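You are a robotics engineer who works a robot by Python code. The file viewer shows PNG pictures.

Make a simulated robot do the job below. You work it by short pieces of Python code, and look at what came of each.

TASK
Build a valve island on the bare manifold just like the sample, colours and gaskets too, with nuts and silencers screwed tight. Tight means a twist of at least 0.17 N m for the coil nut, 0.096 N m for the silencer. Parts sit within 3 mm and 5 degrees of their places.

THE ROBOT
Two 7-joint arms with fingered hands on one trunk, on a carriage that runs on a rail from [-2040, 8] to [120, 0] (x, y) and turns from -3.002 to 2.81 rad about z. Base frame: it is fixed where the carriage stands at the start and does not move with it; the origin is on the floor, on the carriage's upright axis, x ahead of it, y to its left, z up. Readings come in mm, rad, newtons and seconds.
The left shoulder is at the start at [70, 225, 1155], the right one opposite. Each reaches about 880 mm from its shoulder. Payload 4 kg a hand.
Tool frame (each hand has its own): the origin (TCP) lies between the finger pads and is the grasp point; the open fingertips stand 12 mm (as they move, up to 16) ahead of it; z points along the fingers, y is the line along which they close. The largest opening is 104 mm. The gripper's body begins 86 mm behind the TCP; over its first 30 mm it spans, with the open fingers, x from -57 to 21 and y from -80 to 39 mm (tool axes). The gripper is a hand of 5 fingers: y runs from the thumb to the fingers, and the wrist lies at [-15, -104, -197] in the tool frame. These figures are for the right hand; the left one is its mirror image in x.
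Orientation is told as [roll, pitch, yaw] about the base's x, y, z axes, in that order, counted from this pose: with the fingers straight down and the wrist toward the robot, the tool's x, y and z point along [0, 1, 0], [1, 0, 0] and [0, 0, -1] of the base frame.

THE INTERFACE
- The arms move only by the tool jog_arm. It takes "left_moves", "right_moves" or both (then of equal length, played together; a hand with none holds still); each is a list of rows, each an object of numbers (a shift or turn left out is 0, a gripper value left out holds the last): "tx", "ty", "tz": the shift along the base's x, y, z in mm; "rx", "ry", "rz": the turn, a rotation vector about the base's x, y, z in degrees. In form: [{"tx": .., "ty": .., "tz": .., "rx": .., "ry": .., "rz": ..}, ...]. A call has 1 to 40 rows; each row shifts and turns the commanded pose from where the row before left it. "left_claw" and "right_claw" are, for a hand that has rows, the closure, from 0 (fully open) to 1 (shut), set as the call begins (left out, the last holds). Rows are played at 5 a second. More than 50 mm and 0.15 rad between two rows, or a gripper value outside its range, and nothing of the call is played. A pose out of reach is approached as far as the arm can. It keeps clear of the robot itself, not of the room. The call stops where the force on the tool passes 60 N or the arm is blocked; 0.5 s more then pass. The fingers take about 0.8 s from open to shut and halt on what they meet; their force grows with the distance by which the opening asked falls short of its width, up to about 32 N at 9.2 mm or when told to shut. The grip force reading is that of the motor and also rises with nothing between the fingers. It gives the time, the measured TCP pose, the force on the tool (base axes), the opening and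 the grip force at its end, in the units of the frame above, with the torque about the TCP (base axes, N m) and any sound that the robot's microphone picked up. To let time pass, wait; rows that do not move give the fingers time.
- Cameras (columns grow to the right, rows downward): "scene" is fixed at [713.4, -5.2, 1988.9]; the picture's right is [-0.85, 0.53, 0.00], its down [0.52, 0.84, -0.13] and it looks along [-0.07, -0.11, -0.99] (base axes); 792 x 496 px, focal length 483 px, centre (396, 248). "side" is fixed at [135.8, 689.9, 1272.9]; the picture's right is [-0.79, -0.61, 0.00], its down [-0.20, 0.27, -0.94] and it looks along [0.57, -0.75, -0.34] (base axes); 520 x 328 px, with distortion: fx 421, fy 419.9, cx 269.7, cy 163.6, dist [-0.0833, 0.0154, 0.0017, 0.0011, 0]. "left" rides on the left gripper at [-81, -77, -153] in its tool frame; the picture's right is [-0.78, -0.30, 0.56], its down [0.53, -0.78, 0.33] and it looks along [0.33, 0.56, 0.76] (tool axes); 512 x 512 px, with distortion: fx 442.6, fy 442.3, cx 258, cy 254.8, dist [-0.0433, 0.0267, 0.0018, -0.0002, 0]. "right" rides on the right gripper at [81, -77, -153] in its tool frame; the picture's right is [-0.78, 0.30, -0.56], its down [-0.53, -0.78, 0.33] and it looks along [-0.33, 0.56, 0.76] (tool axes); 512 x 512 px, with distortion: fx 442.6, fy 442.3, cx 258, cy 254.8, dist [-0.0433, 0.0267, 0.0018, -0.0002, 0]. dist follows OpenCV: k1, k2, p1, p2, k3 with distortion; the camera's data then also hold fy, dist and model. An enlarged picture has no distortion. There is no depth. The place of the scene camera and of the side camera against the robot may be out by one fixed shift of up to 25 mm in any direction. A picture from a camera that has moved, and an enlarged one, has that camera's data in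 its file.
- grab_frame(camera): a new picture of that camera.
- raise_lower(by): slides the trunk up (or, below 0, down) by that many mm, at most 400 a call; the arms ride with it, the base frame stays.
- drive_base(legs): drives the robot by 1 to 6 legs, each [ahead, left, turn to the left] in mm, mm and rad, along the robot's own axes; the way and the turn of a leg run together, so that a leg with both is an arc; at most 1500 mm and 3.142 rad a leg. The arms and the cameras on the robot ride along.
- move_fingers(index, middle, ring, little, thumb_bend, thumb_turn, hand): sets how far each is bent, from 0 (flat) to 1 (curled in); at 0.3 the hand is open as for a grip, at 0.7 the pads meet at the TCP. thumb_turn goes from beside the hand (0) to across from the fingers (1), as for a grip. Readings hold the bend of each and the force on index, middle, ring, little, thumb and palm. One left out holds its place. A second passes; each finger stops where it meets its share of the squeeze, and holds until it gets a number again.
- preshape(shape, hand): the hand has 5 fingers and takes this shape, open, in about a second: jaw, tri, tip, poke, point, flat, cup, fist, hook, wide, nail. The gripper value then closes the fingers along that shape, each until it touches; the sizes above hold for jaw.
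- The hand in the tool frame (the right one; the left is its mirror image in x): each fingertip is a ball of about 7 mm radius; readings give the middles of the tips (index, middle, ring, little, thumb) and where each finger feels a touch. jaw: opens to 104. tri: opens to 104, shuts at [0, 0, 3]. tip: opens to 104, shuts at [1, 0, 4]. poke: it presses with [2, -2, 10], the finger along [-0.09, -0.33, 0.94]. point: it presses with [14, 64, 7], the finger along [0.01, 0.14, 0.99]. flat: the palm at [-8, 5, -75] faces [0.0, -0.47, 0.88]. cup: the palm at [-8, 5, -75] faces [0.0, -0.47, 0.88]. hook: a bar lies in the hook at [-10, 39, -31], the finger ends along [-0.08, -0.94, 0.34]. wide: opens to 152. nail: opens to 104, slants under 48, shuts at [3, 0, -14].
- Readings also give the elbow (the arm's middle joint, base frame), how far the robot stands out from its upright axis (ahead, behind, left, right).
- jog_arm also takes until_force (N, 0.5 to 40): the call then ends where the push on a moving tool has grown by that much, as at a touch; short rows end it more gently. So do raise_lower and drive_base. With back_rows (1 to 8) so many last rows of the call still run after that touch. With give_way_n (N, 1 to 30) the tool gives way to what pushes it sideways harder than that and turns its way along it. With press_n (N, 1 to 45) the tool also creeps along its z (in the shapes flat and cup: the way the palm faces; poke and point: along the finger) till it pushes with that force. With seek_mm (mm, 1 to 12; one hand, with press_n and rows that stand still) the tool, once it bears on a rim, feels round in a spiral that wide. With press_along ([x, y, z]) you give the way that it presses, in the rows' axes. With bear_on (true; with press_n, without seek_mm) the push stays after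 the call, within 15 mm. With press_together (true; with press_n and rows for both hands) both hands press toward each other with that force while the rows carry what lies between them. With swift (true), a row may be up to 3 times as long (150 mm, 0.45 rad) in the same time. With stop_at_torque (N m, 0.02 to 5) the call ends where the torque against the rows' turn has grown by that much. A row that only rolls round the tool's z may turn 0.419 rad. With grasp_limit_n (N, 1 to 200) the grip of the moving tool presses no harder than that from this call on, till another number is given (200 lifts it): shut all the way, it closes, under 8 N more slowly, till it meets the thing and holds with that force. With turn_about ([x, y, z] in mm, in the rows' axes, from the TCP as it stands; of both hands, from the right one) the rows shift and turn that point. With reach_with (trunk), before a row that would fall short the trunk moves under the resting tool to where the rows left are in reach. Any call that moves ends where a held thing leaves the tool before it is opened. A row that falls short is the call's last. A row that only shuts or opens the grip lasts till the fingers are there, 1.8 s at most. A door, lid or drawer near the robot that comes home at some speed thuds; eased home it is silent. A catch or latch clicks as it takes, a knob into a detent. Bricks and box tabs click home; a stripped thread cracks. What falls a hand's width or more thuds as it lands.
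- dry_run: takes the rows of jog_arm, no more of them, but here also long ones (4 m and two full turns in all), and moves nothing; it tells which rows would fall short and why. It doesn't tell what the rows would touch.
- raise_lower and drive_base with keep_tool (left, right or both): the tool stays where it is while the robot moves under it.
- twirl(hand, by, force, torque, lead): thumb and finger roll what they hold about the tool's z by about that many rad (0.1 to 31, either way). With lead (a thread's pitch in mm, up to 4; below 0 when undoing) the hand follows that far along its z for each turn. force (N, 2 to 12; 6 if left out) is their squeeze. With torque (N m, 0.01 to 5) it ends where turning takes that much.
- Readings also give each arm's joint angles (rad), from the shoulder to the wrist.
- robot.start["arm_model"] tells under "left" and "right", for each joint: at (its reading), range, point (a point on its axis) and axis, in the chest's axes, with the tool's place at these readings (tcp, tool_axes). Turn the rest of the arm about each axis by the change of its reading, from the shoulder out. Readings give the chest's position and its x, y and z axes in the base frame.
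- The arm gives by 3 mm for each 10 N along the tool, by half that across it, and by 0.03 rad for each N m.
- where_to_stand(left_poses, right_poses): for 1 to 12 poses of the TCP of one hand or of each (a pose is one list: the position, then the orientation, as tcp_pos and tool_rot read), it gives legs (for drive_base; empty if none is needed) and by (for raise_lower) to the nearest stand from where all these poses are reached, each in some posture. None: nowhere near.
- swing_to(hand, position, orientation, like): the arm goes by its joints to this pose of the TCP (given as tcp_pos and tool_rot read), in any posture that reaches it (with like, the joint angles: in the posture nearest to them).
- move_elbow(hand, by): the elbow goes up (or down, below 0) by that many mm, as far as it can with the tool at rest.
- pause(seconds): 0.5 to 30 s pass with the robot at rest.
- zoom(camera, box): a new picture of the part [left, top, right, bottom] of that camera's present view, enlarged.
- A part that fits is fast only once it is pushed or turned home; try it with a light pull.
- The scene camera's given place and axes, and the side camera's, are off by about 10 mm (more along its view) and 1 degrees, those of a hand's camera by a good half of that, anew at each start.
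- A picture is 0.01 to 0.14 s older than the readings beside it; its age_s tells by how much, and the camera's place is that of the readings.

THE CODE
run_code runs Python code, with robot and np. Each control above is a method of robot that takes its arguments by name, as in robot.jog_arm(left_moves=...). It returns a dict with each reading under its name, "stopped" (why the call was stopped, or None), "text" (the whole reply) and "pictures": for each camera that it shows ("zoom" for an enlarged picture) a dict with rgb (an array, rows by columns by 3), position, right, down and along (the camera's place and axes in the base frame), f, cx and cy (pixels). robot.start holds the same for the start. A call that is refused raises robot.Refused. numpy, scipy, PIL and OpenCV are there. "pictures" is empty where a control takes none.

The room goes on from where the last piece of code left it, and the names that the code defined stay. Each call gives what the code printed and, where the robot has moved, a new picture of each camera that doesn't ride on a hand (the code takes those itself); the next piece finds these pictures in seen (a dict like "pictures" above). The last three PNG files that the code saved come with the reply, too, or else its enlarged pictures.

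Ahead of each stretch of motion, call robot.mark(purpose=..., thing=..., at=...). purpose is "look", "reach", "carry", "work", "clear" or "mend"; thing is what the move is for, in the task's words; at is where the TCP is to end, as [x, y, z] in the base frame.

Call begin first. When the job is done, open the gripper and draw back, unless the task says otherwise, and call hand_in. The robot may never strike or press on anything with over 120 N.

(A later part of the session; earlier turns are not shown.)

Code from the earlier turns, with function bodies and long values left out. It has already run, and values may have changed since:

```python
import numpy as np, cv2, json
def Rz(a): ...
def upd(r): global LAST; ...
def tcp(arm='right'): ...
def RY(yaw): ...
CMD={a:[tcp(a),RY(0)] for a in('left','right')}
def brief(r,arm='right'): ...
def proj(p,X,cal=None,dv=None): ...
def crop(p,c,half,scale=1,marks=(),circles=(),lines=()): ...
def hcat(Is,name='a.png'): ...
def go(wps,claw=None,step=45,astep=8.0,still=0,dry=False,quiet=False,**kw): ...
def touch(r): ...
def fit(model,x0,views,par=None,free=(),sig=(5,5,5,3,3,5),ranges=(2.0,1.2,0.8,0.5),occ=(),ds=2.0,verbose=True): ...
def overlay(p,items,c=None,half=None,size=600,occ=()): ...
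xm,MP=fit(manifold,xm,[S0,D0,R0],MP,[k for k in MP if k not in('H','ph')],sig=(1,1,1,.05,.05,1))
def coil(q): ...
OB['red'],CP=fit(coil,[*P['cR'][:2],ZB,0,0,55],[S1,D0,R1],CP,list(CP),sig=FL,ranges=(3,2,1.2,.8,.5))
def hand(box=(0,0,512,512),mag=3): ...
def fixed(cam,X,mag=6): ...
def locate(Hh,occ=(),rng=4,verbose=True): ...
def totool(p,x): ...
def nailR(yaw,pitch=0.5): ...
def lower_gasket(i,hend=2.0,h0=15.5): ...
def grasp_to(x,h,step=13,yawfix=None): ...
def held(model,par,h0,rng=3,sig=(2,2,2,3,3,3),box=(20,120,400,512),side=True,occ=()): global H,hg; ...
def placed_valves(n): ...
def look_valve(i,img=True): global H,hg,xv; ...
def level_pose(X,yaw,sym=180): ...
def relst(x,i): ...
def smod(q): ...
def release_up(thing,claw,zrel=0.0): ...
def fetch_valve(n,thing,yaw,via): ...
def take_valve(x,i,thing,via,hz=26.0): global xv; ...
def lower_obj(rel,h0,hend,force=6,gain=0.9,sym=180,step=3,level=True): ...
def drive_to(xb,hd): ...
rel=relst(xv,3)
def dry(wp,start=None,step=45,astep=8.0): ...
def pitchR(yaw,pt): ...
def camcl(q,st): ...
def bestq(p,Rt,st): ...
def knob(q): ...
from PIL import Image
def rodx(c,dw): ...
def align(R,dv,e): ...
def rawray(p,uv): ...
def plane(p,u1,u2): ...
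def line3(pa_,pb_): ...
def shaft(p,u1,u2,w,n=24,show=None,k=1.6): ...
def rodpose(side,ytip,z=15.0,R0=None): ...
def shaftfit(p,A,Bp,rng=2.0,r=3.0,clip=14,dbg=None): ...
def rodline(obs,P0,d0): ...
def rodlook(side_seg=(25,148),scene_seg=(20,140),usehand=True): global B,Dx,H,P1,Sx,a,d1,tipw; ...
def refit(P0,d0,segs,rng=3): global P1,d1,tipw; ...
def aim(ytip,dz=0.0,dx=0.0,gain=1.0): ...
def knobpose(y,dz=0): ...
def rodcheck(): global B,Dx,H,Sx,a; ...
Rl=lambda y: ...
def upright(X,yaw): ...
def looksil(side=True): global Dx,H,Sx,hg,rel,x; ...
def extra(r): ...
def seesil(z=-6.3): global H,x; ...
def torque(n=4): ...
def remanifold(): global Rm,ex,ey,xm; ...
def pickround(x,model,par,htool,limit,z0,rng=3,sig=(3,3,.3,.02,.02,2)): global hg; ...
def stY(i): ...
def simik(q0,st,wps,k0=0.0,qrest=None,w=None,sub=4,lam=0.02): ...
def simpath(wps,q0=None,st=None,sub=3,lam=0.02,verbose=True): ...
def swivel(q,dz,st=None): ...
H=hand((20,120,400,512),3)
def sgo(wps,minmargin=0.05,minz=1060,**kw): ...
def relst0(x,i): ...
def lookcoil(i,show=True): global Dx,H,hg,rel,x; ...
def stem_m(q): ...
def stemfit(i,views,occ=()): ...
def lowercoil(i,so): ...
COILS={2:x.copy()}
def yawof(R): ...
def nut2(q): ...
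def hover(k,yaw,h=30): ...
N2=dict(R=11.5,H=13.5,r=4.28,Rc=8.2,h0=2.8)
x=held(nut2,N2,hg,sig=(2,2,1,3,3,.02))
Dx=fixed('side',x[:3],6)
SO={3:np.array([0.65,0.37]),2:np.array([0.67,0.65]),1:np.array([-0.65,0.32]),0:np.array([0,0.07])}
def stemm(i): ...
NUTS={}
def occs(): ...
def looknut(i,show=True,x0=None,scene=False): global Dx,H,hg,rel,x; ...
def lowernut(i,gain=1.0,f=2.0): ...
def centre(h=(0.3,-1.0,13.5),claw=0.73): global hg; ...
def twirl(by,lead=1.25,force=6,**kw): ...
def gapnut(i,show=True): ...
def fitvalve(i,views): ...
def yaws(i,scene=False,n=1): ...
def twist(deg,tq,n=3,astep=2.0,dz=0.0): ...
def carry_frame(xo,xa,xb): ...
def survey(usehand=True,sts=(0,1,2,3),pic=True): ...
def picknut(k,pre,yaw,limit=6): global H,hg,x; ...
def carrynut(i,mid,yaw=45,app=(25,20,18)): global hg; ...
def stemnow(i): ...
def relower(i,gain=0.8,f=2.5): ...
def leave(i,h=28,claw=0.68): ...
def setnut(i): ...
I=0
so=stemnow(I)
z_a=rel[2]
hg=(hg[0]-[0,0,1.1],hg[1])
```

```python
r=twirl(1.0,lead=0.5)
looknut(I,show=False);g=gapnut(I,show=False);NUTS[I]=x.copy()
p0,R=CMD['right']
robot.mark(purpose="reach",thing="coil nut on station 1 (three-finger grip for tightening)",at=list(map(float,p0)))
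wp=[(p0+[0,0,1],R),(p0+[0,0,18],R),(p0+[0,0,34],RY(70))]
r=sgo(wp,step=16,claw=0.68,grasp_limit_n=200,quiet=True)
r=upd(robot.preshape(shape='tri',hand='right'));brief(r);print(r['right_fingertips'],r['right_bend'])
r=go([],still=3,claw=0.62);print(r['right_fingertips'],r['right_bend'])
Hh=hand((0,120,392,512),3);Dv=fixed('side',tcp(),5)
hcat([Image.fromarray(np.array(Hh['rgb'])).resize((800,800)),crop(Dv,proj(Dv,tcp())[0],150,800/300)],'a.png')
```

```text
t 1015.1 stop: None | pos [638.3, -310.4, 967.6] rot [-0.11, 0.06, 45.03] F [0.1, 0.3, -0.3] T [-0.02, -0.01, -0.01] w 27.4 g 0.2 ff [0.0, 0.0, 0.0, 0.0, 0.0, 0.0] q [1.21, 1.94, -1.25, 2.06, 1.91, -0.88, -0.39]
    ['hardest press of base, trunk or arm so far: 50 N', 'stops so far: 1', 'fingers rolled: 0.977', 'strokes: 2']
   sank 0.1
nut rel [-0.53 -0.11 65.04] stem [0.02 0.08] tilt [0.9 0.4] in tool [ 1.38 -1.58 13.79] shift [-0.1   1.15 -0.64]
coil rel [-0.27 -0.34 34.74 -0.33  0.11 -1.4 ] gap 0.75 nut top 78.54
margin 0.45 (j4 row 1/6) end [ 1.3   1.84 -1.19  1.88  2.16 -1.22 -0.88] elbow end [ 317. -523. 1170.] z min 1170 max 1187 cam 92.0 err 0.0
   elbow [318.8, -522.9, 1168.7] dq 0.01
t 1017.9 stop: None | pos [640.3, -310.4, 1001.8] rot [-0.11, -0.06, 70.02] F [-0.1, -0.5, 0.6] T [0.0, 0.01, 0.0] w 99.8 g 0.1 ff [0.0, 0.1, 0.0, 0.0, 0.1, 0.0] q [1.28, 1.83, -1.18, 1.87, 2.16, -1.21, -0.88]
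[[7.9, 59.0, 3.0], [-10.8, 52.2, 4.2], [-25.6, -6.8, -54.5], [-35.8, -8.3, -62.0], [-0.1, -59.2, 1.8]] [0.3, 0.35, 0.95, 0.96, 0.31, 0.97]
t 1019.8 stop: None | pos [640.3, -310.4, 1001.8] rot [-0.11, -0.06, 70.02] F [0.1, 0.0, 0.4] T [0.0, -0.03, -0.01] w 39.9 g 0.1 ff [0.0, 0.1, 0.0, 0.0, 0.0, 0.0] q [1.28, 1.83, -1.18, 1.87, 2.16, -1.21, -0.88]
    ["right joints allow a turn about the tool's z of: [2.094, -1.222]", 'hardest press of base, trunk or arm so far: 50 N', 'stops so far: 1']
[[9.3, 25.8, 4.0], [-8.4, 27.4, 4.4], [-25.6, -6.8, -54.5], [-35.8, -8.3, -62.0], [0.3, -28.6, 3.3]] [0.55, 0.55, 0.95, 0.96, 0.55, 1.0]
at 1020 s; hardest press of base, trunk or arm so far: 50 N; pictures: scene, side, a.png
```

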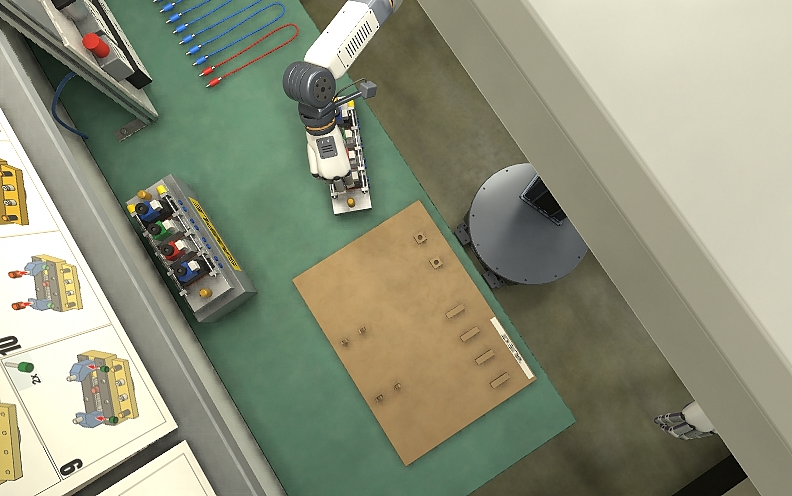

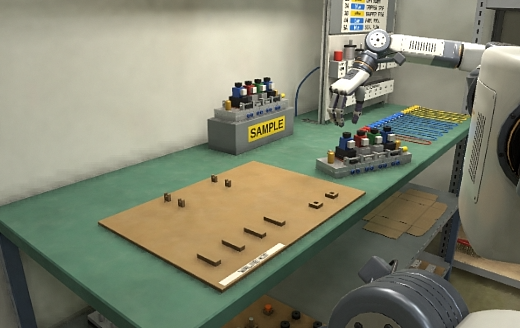

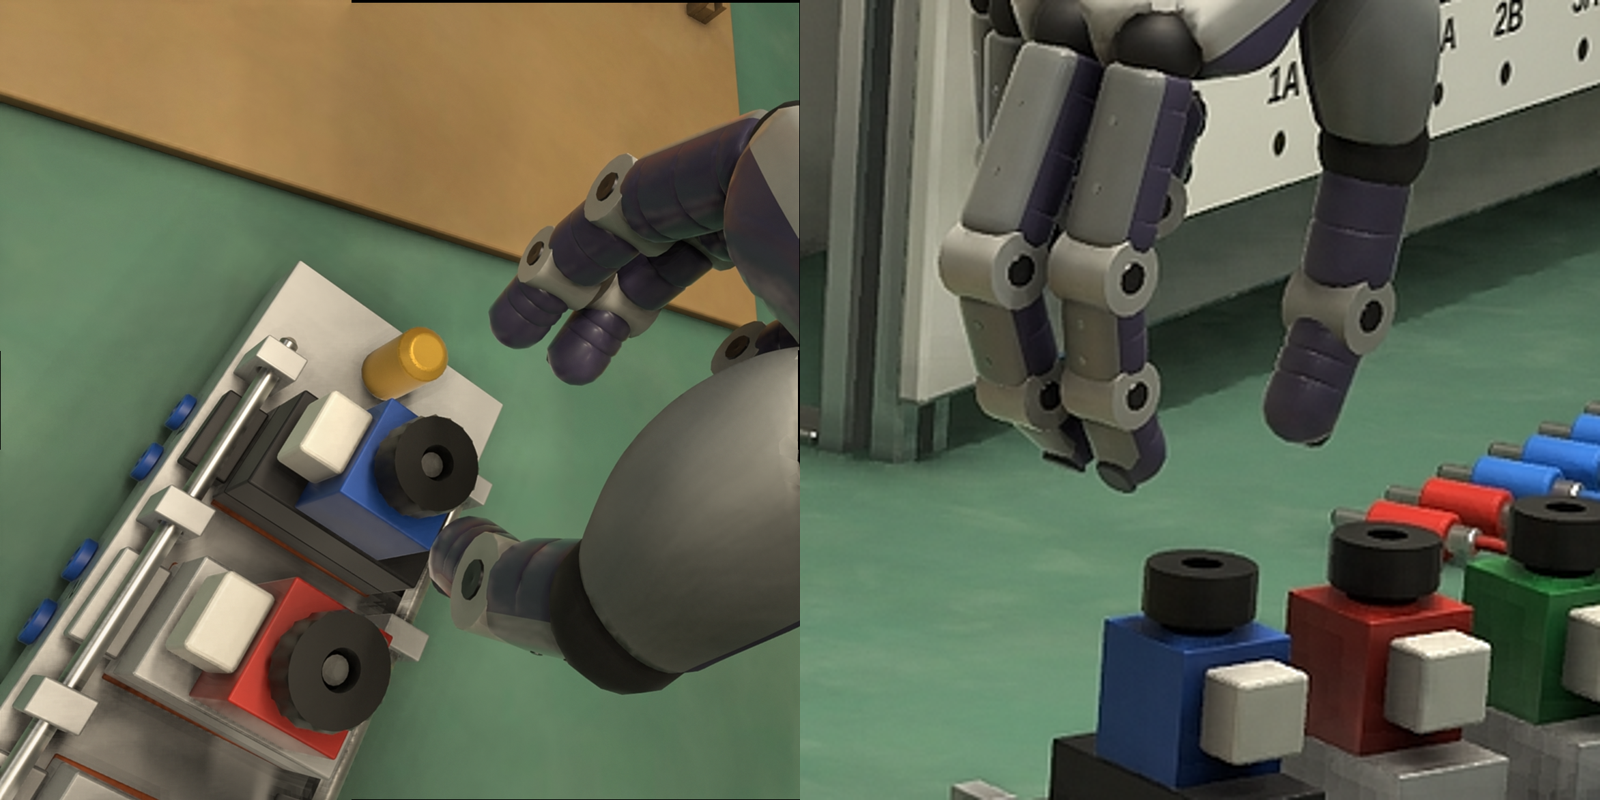

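```python
HT=np.array([0.45,0.2,13.3])
def seenut(i,show=False):
    """fit the fixed nut i; sets hg"""
    global H,hg,x,rel,Dx
    H=hand((20,120,400,512),3);locate(H,occ=occs(),verbose=False);Dx=fixed('side',NUTS[i][:3],6)
    x,_=fit(nut2,NUTS[i],[H,Dx],N2,sig=(1,1,.5,1,1,.02),occ=[(nut2(N2),v) for k,v in NUTS.items() if k!=i],verbose=False);hg=totool(H,x);rel=relst0(x,i)
    print('nut rel',rel[:3],'in tool',hg[0],'shift',H['dv'][:3])
    if show: hcat([overlay(H,[(nut2(N2),x)],c=proj(H,x[:3]+[0,0,3])[0],half=330,size=800),overlay(Dx,[(nut2(N2),x)],c=proj(Dx,x[:3]+[0,0,0])[0],half=80,size=800)],'a.png')
def gripnut(i,limit=27):
    seenut(i);p0,R=CMD['right'];d=R@(hg[0]-HT)
    r=go([(p0+d*[.85,.85,0]+[0,0,min(0,d[2]+17)],R,10),(p0+d*[.85,.85,1],R,5)],claw=0.70,until_force=4,quiet=True)
    if r['stopped']: brief(r);return None
    seenut(i);p0,R=CMD['right'];d=R@(hg[0]-HT)
    if np.abs(d).max()>0.9: r=go([(p0+d*0.75,R)],quiet=True);seenut(i)
    r=go([],still=4,claw=1.0,grasp_limit_n=limit);touch(r);seenut(i,show=True);return r
r=gripnut(0)
```

```text
nut rel [-0.43  0.04 65.1 ] in tool [ 2.02 -1.75 48.08] shift [-0.78  0.96  0.45]
nut rel [-0.49 -0.24 65.02] in tool [ 0.89  1.17 13.45] shift [0.68 1.45 0.38]
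nut rel [-0.53 -0.18 65.04] in tool [ 0.14  0.28 13.08] shift [ 0.66 -0.21  0.27]
t 1024.1 stop: None | pos [636.4, -310.8, 966.9] rot [-0.11, -0.06, 70.02] F [-1.0, 0.1, 0.0] T [0.01, 0.0, 0.0] w 16.1 g 19.2 ff [7.2, 8.4, 0.0, 0.1, 15.8, 0.1] q [1.25, 1.85, -1.26, 1.89, 2.16, -1.11, -0.94]
    ["right joints allow a turn about the tool's z of: [2.269, -1.396]", 'hardest press of base, trunk or arm so far: 50 N', 'stops so far: 1']
   tips [8.5, 14.2, 4.0] [-9.6, 14.8, 4.4] [0.3, -16.8, 1.7] touch [[6.2, 11.2, 4.4], [-6.9, 10.6, 4.1], None, None, [0.2, -10.5, 2.1]]
nut rel [-0.38  0.1  65.03] in tool [-0.35  0.72 12.83] shift [ 0.34 -0.31  0.21]
at 1024 s; hardest press of base, trunk or arm so far: 50 N; pictures: scene, side, a.png
```

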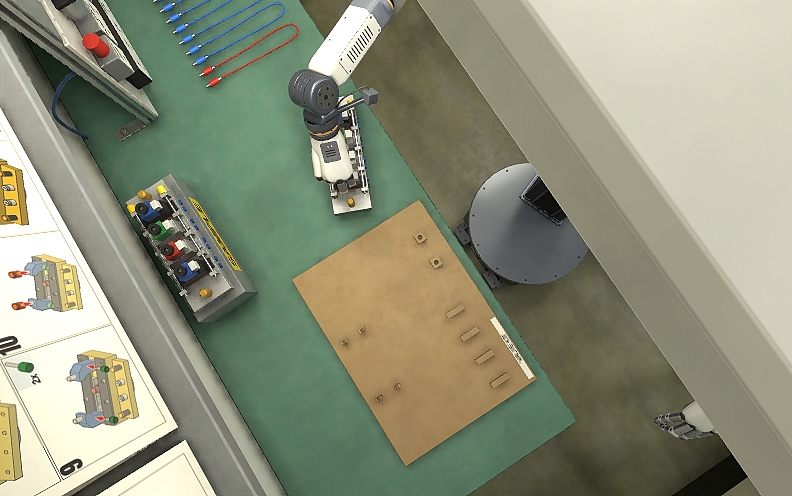

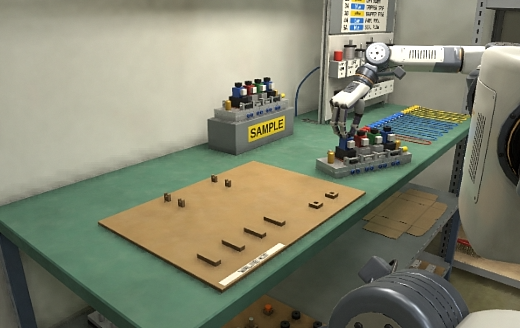

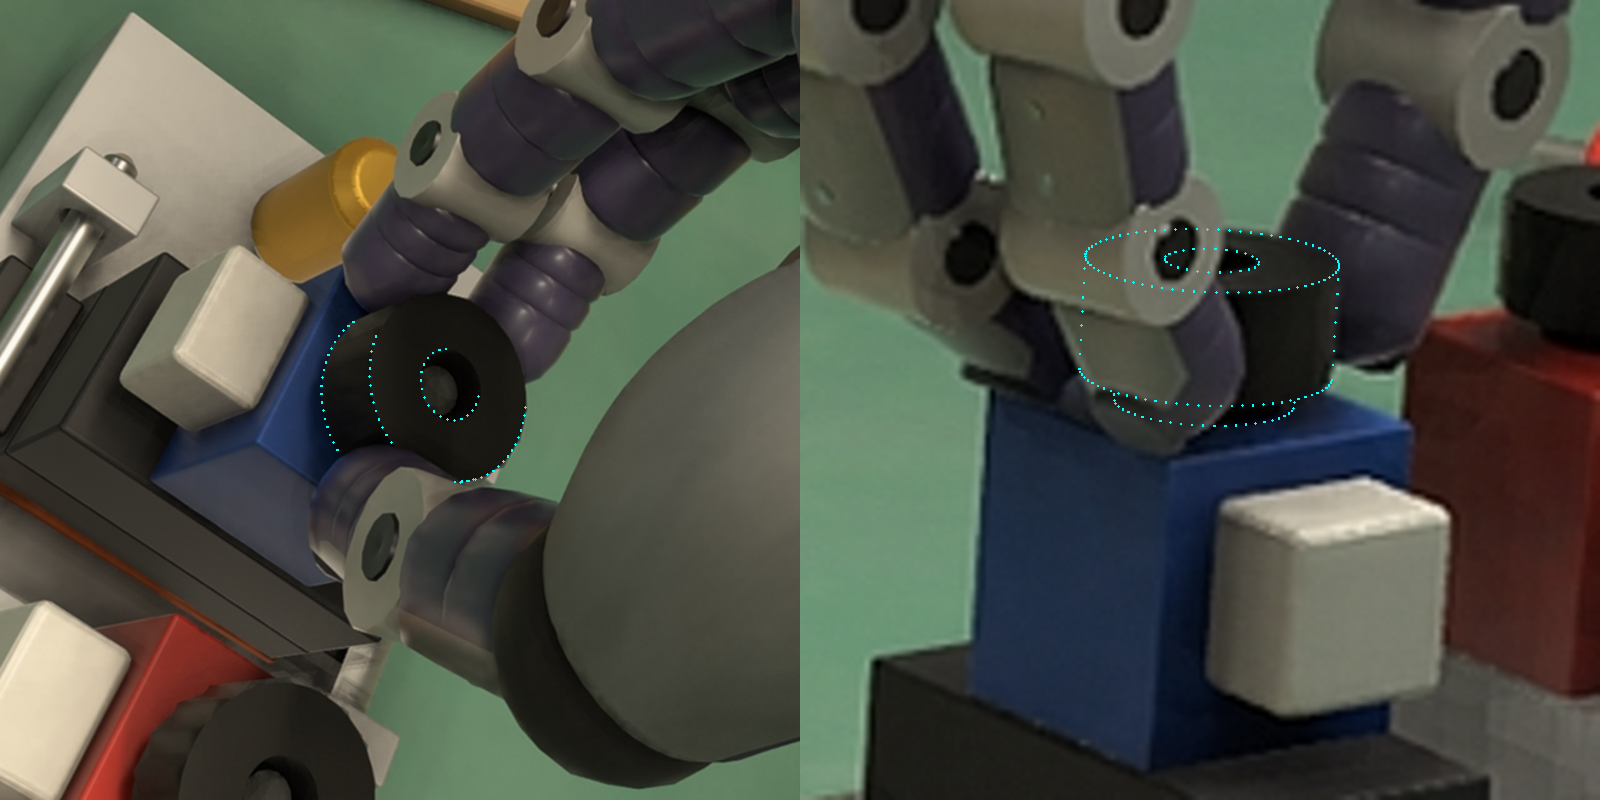

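```python
def nutcrop():
    c=proj(H,x[:3]+[0,0,8])[0];I_=np.array(crop(H,c,150,2)).astype(float)
    return Image.fromarray(np.clip(255*(I_/110)**0.8,0,255).astype(np.uint8))
I=0
robot.mark(purpose="work",thing="coil nut on station 1",at=list(map(float,tcp())))
c0=nutcrop()
r=twist(51,0.20,astep=3.0,dz=0.1)
seenut(I);g=gapnut(I,show=False);c1=nutcrop()
hcat([c0,c1,overlay(Dx,[(coil(CP),COILS[I])],c=proj(Dx,x[:3])[0],half=80,size=600)],'a.png')
```

```text
t 1028.3 stop: None | pos [636.9, -310.4, 967.0] rot [0.29, -0.17, 18.96] F [-0.5, -0.4, -0.2] T [0.02, 0.01, 0.08] w 15.0 g 26.8 ff [13.6, 12.5, 0.0, 0.0, 24.3, 0.0] q [1.08, 2.01, -1.17, 2.22, 1.49, -0.79, 0.37]
    ["right joints allow a turn about the tool's z of: [1.396, -2.269]", 'hardest press of base, trunk or arm so far: 50 N', 'stops so far: 1']
   tips [10.8, 12.9, 3.6] [-10.7, 13.5, 2.9] [-1.4, -15.4, 2.9] touch [[5.4, 11.1, 2.5], [-9.0, 10.9, 2.6], None, None, [-1.6, -9.6, 1.5]]
nut rel [-0.55 -1.22 65.3 ] in tool [-0.48 -0.9  12.4 ] shift [ 0.35  0.38 -0.08]
coil rel [ 1.13 -0.03 35.62  0.08 -0.02 -1.96] gap 0.13 nut top 78.80
at 1028 s; hardest press of base, trunk or arm so far: 50 N; pictures: scene, side, a.png
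```

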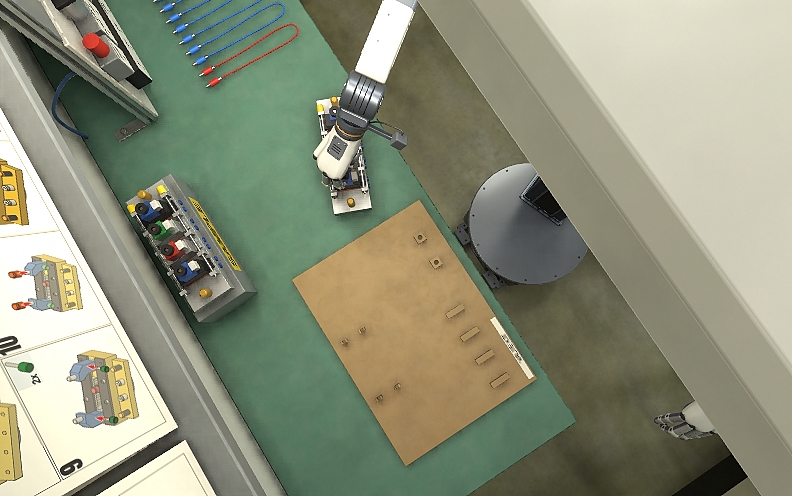

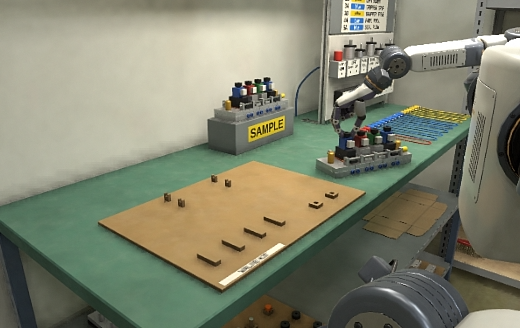

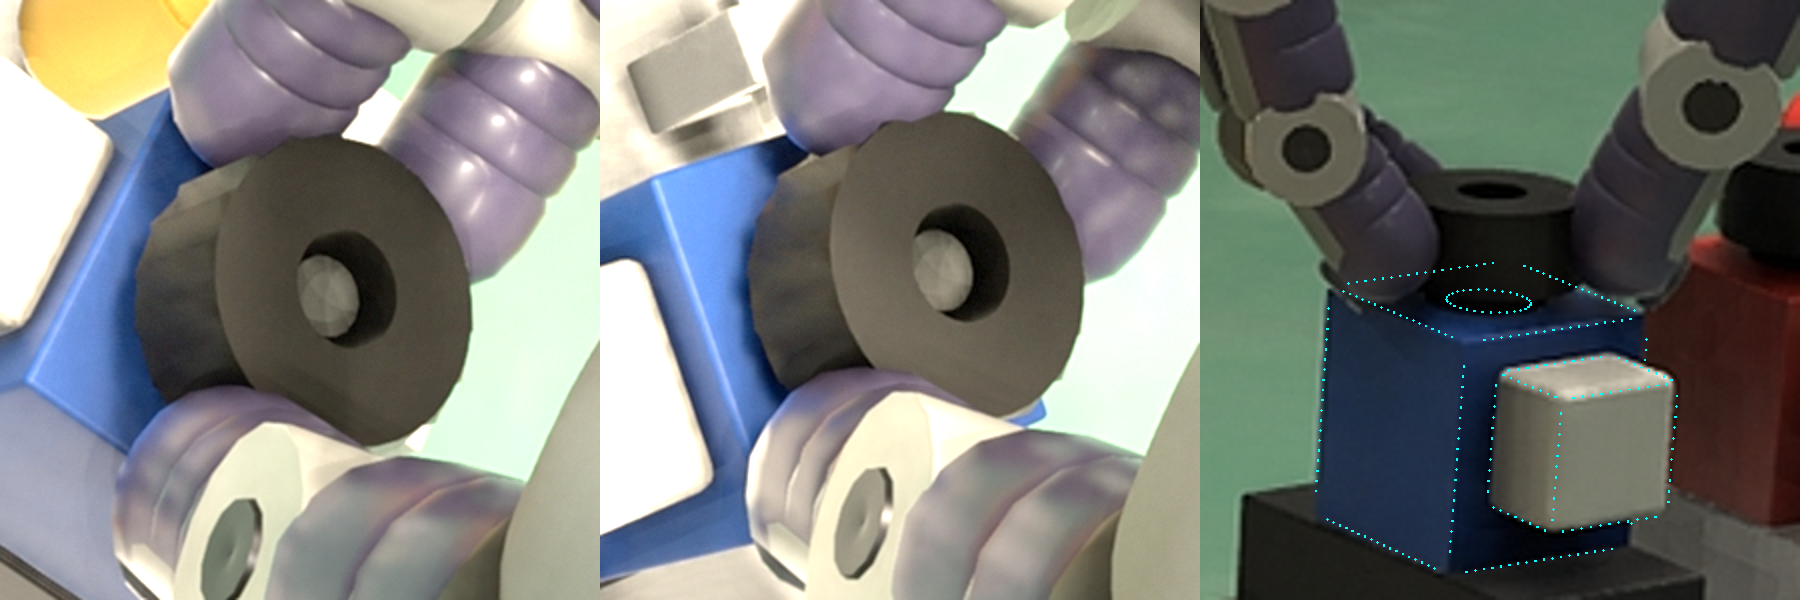

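```python
p0,R=CMD['right']
for d in (30,45,60,80): simpath([(p0,Rz(np.radians(-d))@R)])
r=twist(36,0.14,astep=3.0,dz=0.0)
seenut(I);g=gapnut(I,show=False);c2=nutcrop()
hcat([c1,c2,overlay(Dx,[(coil(CP),COILS[I])],c=proj(Dx,x[:3])[0],half=80,size=600)],'a.png')
```

```text
margin 0.16 (j4 row 4/4) end [ 1.06  1.93 -1.09  2.35  1.1  -1.14  1.17] elbow end [ 297. -521. 1201.] z min 1200 max 1210 cam 109.0 err 0.0
margin 0.15 (j4 row 6/6) end [ 1.05  1.83 -1.05  2.37  1.03 -1.39  1.46] elbow end [ 326. -519. 1187.] z min 1187 max 1210 cam 109.0 err 0.0
margin 0.15 (j4 row 6/8) end [ 1.05  1.71 -1.01  2.35  1.01 -1.65  1.7 ] elbow end [ 360. -513. 1168.] z min 1168 max 1210 cam 110.0 err 0.0
margin 0.05 (j6 row 10/10) end [ 1.06  1.56 -0.98  2.28  1.04 -1.95  2.01] elbow end [ 404. -498. 1143.] z min 1142 max 1210 cam 110.0 err 0.0
t 1032.3 stop: stopped in row 12 (right hand): the torque grew by the amount asked; the commanded pose is now the measured one | pos [637.7, -309.8, 967.1] rot [0.34, -0.06, -14.21] F [0.5, 1.1, -0.5] T [0.02, -0.01, 0.23] w 15.0 g 26.5 ff [20.4, 12.5, 0.1, 0.0, 25.9, 0.1] q [1.04, 1.91, -1.07, 2.35, 1.07, -1.18, 1.24]
    ["right joints allow a turn about the tool's z of: [0.873, -2.967]", 'hardest press of base, trunk or arm so far: 50 N', 'stops so far: 1', 'stopped in row 12 (right hand): the torque grew by the amount asked; the commanded pose is now the measured one']
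   tips [6.2, 13.9, 2.9] [-10.7, 13.5, 2.9] [-2.6, -14.9, 1.3] touch [[4.2, 11.1, 3.3], [-8.6, 11.0, 2.5], None, None, [-1.4, -11.0, 2.3]]
   torque [0.23, 0.24, 0.22, 0.24] mean 0.232 [0.71, 0.95, 0.13]
    ['hardest press of base, trunk or arm so far: 50 N', 'stops so far: 1']
nut rel [ 0.29 -0.89 65.66] in tool [-1.64  0.47 12.35] shift [0.29 1.13 0.12]
coil rel [ 0.52 -0.45 35.8   0.6  -0.52 -2.13] gap 0.31 nut top 79.16
at 1034 s; hardest press of base, trunk or arm so far: 50 N; pictures: scene, side, a.png
```

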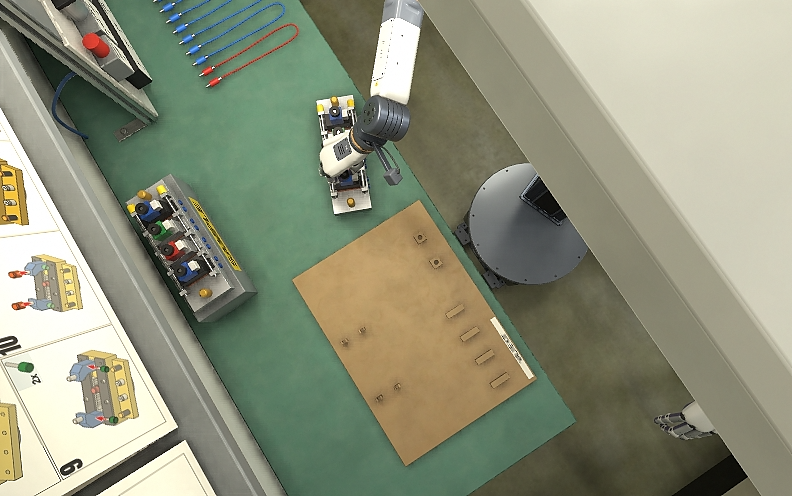

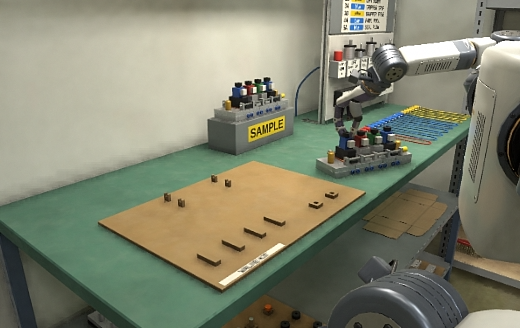

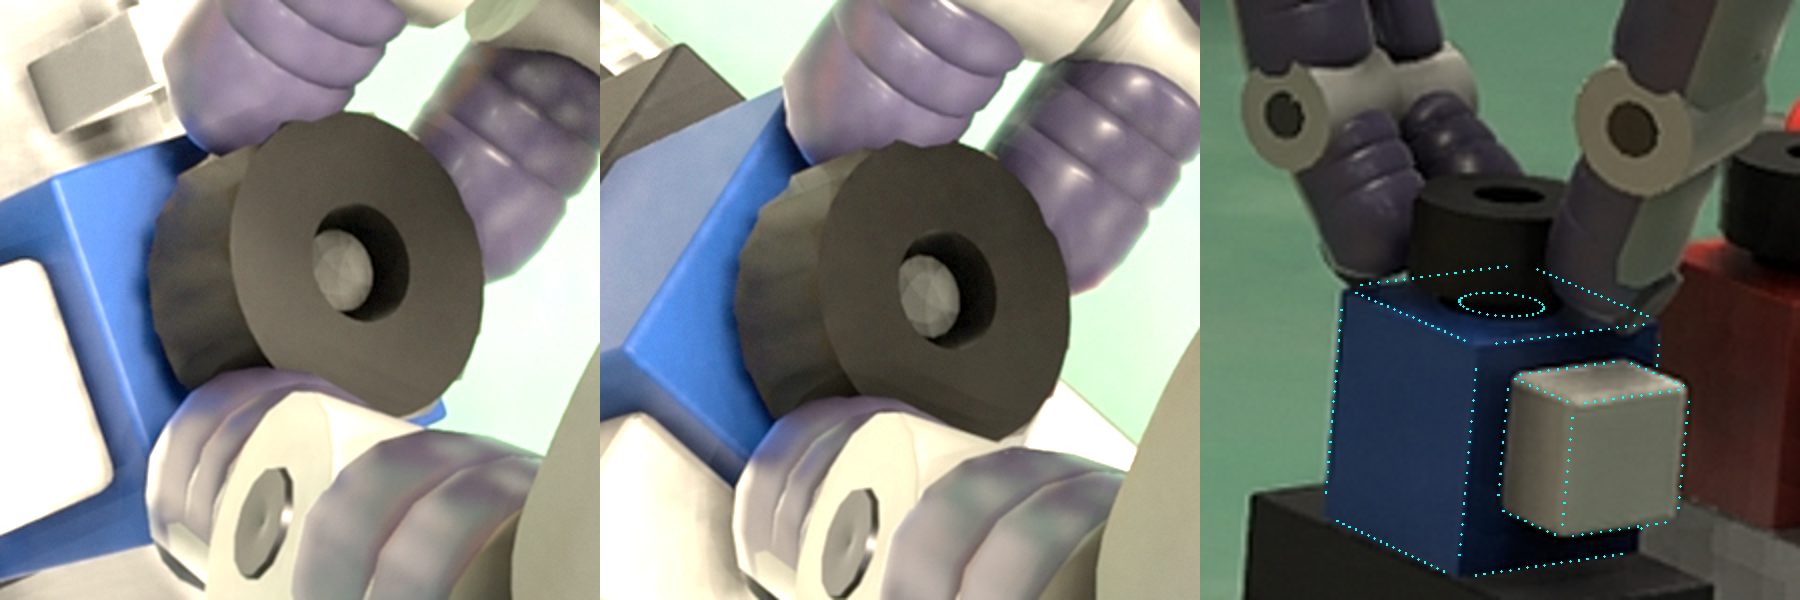

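```python
TQ={0:0.232}
def nextnut(i,j,yaw=70,h=24):
    p0,R=CMD['right']
    robot.mark(purpose="clear",thing="coil nut on station %d"%(i+1),at=list(map(float,p0+[0,0,h])))
    r=go([],still=2,claw=0.70,grasp_limit_n=200,quiet=True)
    Rn=RY(yaw);pt=NUTS[j][:3]-Rn@HT;y0=yawof(R)
    robot.mark(purpose="reach",thing="coil nut on station %d"%(j+1),at=list(map(float,pt)))
    wp=[(p0+[0,0,10],R),(p0+[0,0,h],R),((p0+pt)/2+[0,0,h+4],RY((y0+yaw)/2)),(pt+[0,0,h-2],Rn)]
    r=sgo(wp,step=14,astep=8,quiet=True);brief(r);return r
r=nextnut(0,1)
xm_prev=xm.copy();remanifold()
for k in COILS: COILS[k]=carry_frame(COILS[k],xm_prev,xm)
for k in NUTS: NUTS[k]=carry_frame(NUTS[k],xm_prev,xm)
survey(sts=(0,1),pic=False)
r=gripnut(1)
```

```text
margin 0.16 (j4 row 1/14) end [ 1.34  1.93 -1.29  1.84  2.21 -1.25 -1.03] elbow end [ 283. -526. 1172.] z min 1172 max 1213 cam 85.0 err 0.0
   elbow [279.5, -526.0, 1175.6] dq 0.03
t 1038.7 stop: None | pos [615.5, -356.9, 991.2] rot [-0.23, -0.4, 69.84] F [0.3, -0.1, -0.4] T [0.0, 0.0, -0.01] w 32.9 g 0.0 ff [0.1, 0.0, 0.0, 0.0, 0.1, 0.0] q [1.31, 1.95, -1.28, 1.85, 2.23, -1.23, -1.04]
manifold [ 608.25 -379.36  888.93   -0.     -0.06  -23.02] moved [-0.01  0.04 -0.    0.   -0.   -0.01]
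st1 coil [ 0.46 -0.2  34.62  0.07  0.18 -1.83] valve [ 0.2   0.06  2.91 -0.34 -0.32 -1.36] nut [ 0.24  0.02 65.01] top 78.51
st2 coil [-0.5   0.27 34.93 -0.4  -0.5  -2.12] valve [-0.49 -0.38  3.16 -1.34  0.14 -1.53] nut [-0.45 -0.2  65.08] top 78.58
nut rel [-0.45 -0.24 65.17] in tool [-1.04  0.18 35.26] shift [1.23 0.11 0.6 ]
nut rel [-0.64 -0.28 65.2 ] in tool [ 1.37  0.09 14.74] shift [0.54 1.46 0.16]
nut rel [-0.64 -0.23 65.22] in tool [ 0.57  1.05 14.03] shift [ 0.39  1.98 -0.67]
t 1042.9 stop: None | pos [617.9, -358.1, 966.2] rot [0.11, 0.0, 69.67] F [0.0, 0.7, -0.6] T [-0.02, -0.03, -0.01] w 16.4 g 18.7 ff [7.2, 9.7, 0.1, 0.0, 16.5, 0.1] q [1.29, 1.94, -1.33, 1.85, 2.22, -1.17, -1.08]
    ["right joints allow a turn about the tool's z of: [2.618, -1.396]", 'hardest press of base, trunk or arm so far: 50 N', 'stops so far: 1']
   tips [8.8, 14.3, 3.3] [-9.4, 13.9, 3.5] [-0.4, -16.2, 2.5] touch [[5.7, 9.9, 2.7], [-7.0, 10.9, 3.9], None, None, [-1.3, -10.9, 3.6]]
nut rel [-0.69 -0.52 65.18] in tool [ 0.34  0.39 12.23] shift [0.22 0.72 0.14]
at 1043 s; hardest press of base, trunk or arm so far: 50 N; pictures: scene, side, a.png
```

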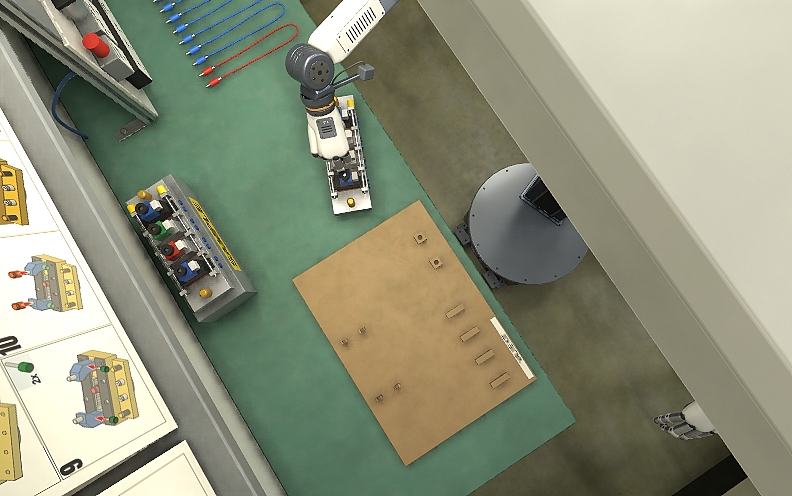

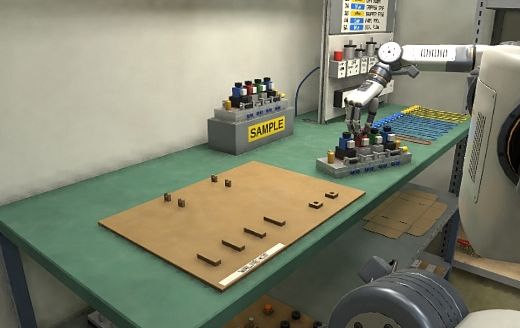

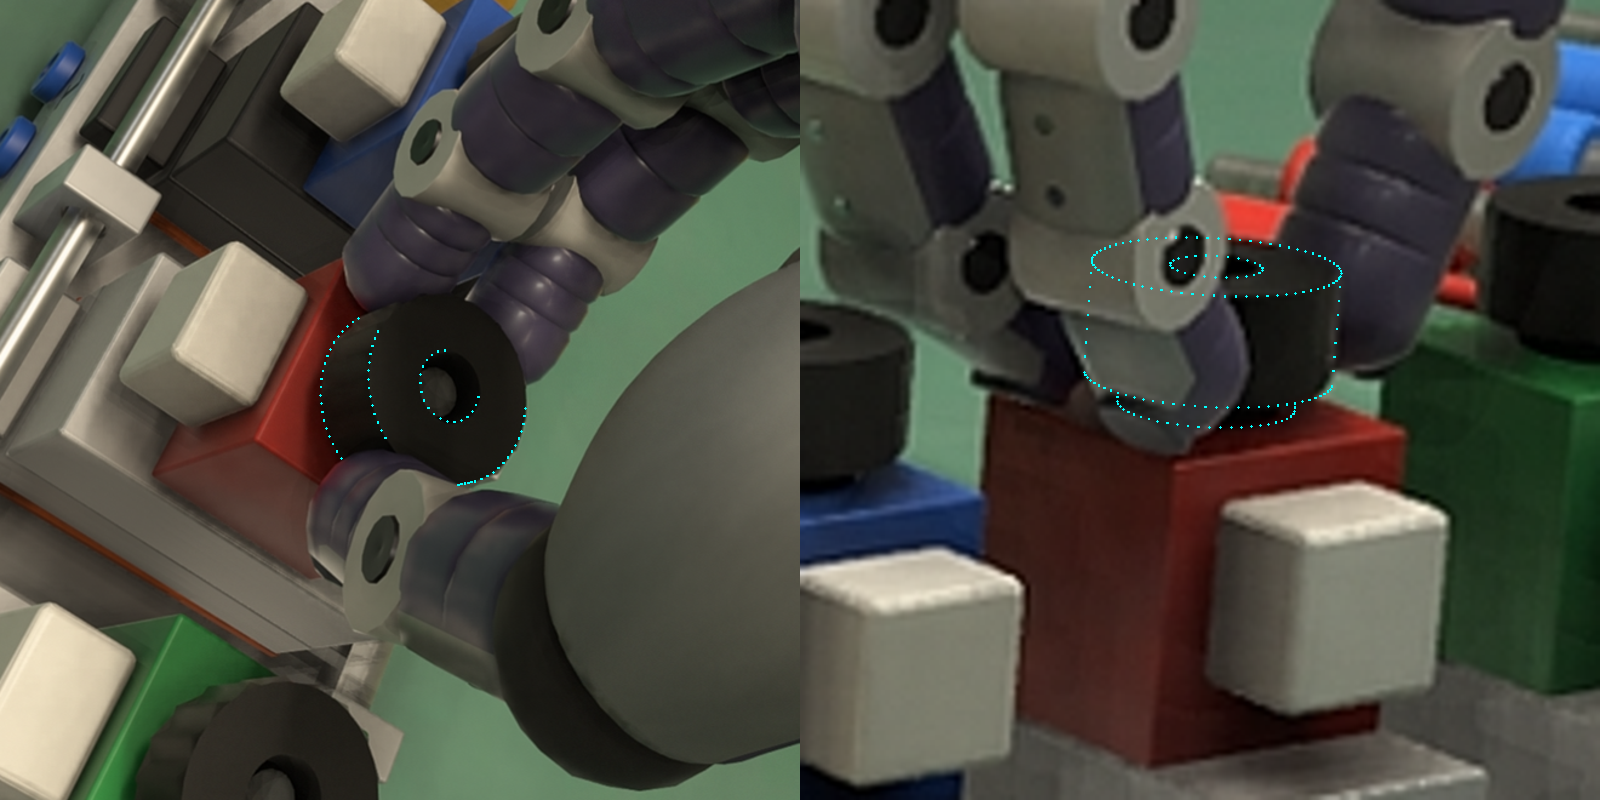

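```python
I=1
robot.mark(purpose="work",thing="coil nut on station 2",at=list(map(float,tcp())))
c0=nutcrop()
r=twist(117,0.215,astep=3.0,dz=0.2,n=2)
seenut(I);g=gapnut(I,show=False);c1=nutcrop()
hcat([c0,c1,overlay(Dx,[(coil(CP),COILS[I])],c=proj(Dx,x[:3])[0],half=80,size=600)],'a.png')
```

```text
t 1052.8 stop: None | pos [618.2, -356.6, 967.5] rot [0.17, -0.11, -46.7] F [1.5, 0.3, 0.1] T [0.02, 0.03, 0.2] w 13.8 g 26.6 ff [20.6, 16.1, 0.0, 0.1, 25.6, 0.0] q [0.93, 1.9, -0.97, 2.35, 1.05, -1.52, 1.74]
    ["right joints allow a turn about the tool's z of: [0.524, -3.316]", 'hardest press of base, trunk or arm so far: 50 N', 'stops so far: 1']
   tips [8.3, 13.3, 2.6] [-12.1, 12.8, 3.7] [-1.6, -14.0, 1.5] touch [[6.5, 11.0, 2.7], [-9.0, 10.3, 3.9], None, None, [-0.4, -10.8, 1.7]]
nut rel [-1.4  -1.13 65.73] in tool [-0.11 -0.04 12.27] shift [-1.14 -0.43 -0.02]
coil rel [-1.14 -0.05 35.7   0.76 -0.71 -2.57] gap 0.47 nut top 79.23
at 1053 s; hardest press of base, trunk or arm so far: 50 N; pictures: scene, side, a.png
```

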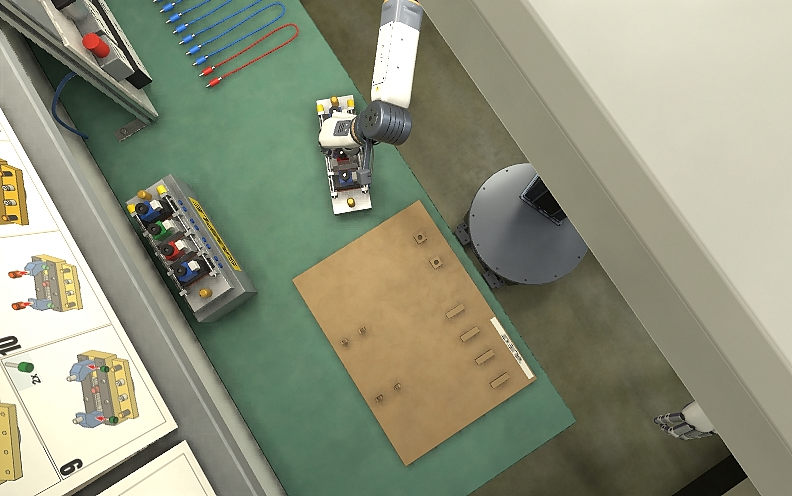

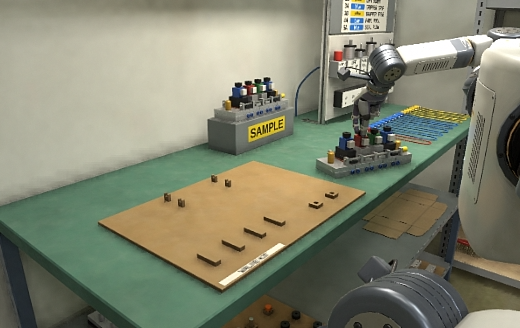

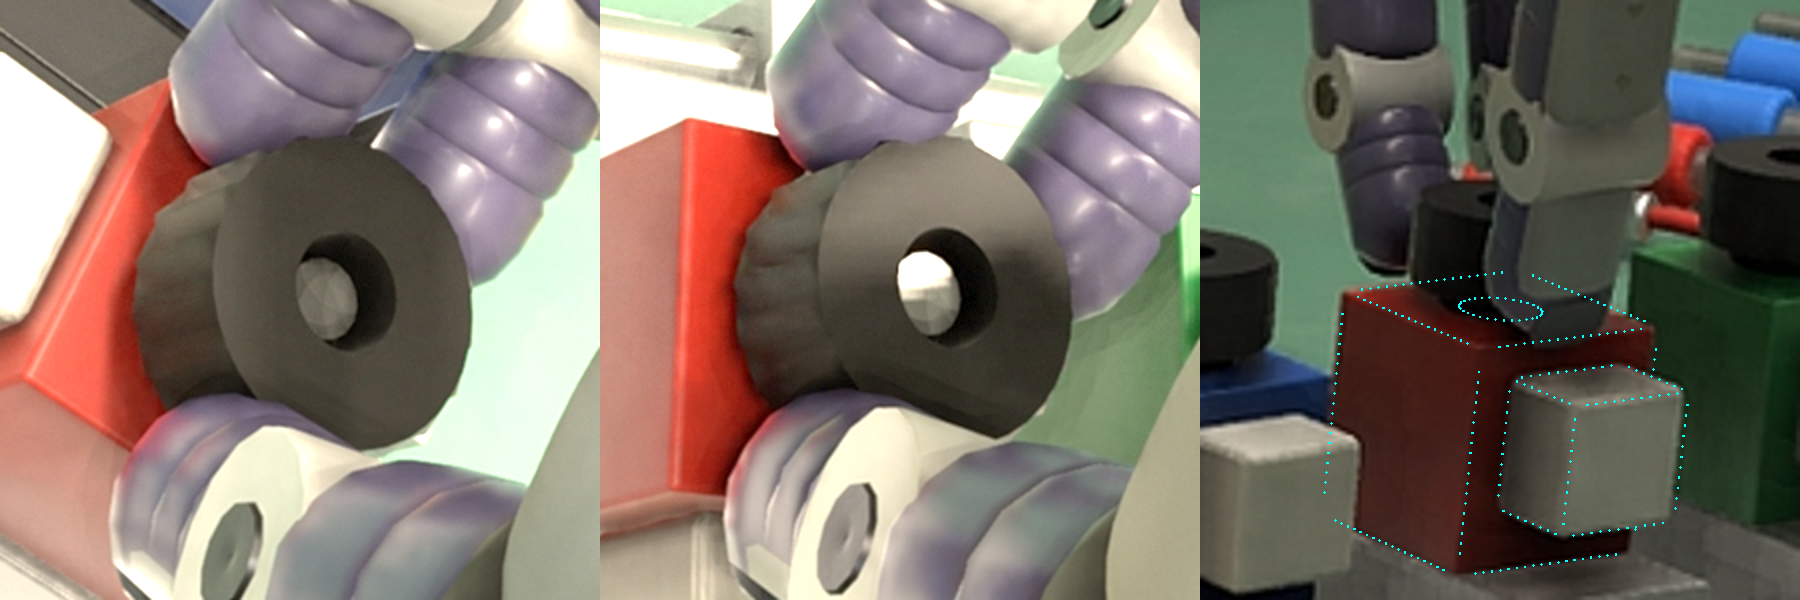

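```python
r=twist(9,0.06,astep=3.0,n=2)
if not r['stopped']:
    T=[r['right_wrist_torque'][2]]+[upd(robot.pause(seconds=0.5))['right_wrist_torque'][2] for _ in range(2)];print(T,np.mean(T))
seenut(I);g=gapnut(I,show=False);c2=nutcrop()
hcat([c1,c2,overlay(Dx,[(coil(CP),COILS[I])],c=proj(Dx,x[:3])[0],half=80,size=600)],'a.png')
```

```text
t 1053.9 stop: None | pos [618.4, -355.7, 967.0] rot [-0.06, -0.34, -56.09] F [2.4, 0.5, 0.4] T [-0.03, 0.0, 0.21] w 13.9 g 27.2 ff [18.4, 14.1, 0.1, 0.1, 26.3, 0.2] q [0.92, 1.81, -0.93, 2.33, 1.06, -1.68, 1.88]
    ["right joints allow a turn about the tool's z of: [0.349, -3.491]", 'hardest press of base, trunk or arm so far: 50 N', 'stops so far: 1']
   tips [8.5, 14.5, 2.4] [-10.6, 12.5, 4.3] [-3.3, -15.0, 1.7] touch [[6.4, 9.9, 2.4], [-8.7, 10.0, 3.7], None, None, [-3.0, -11.6, 2.2]]
[0.21, 0.19, 0.18] 0.19333333333333336
nut rel [-0.91 -1.   65.25] in tool [-0.52  0.42 12.45] shift [-0.81 -0.35 -0.69]
coil rel [-1.07  0.22 35.5   2.43 -0.46 -2.87] gap 0.19 nut top 78.75
at 1055 s; hardest press of base, trunk or arm so far: 50 N; pictures: scene, side, a.png
```

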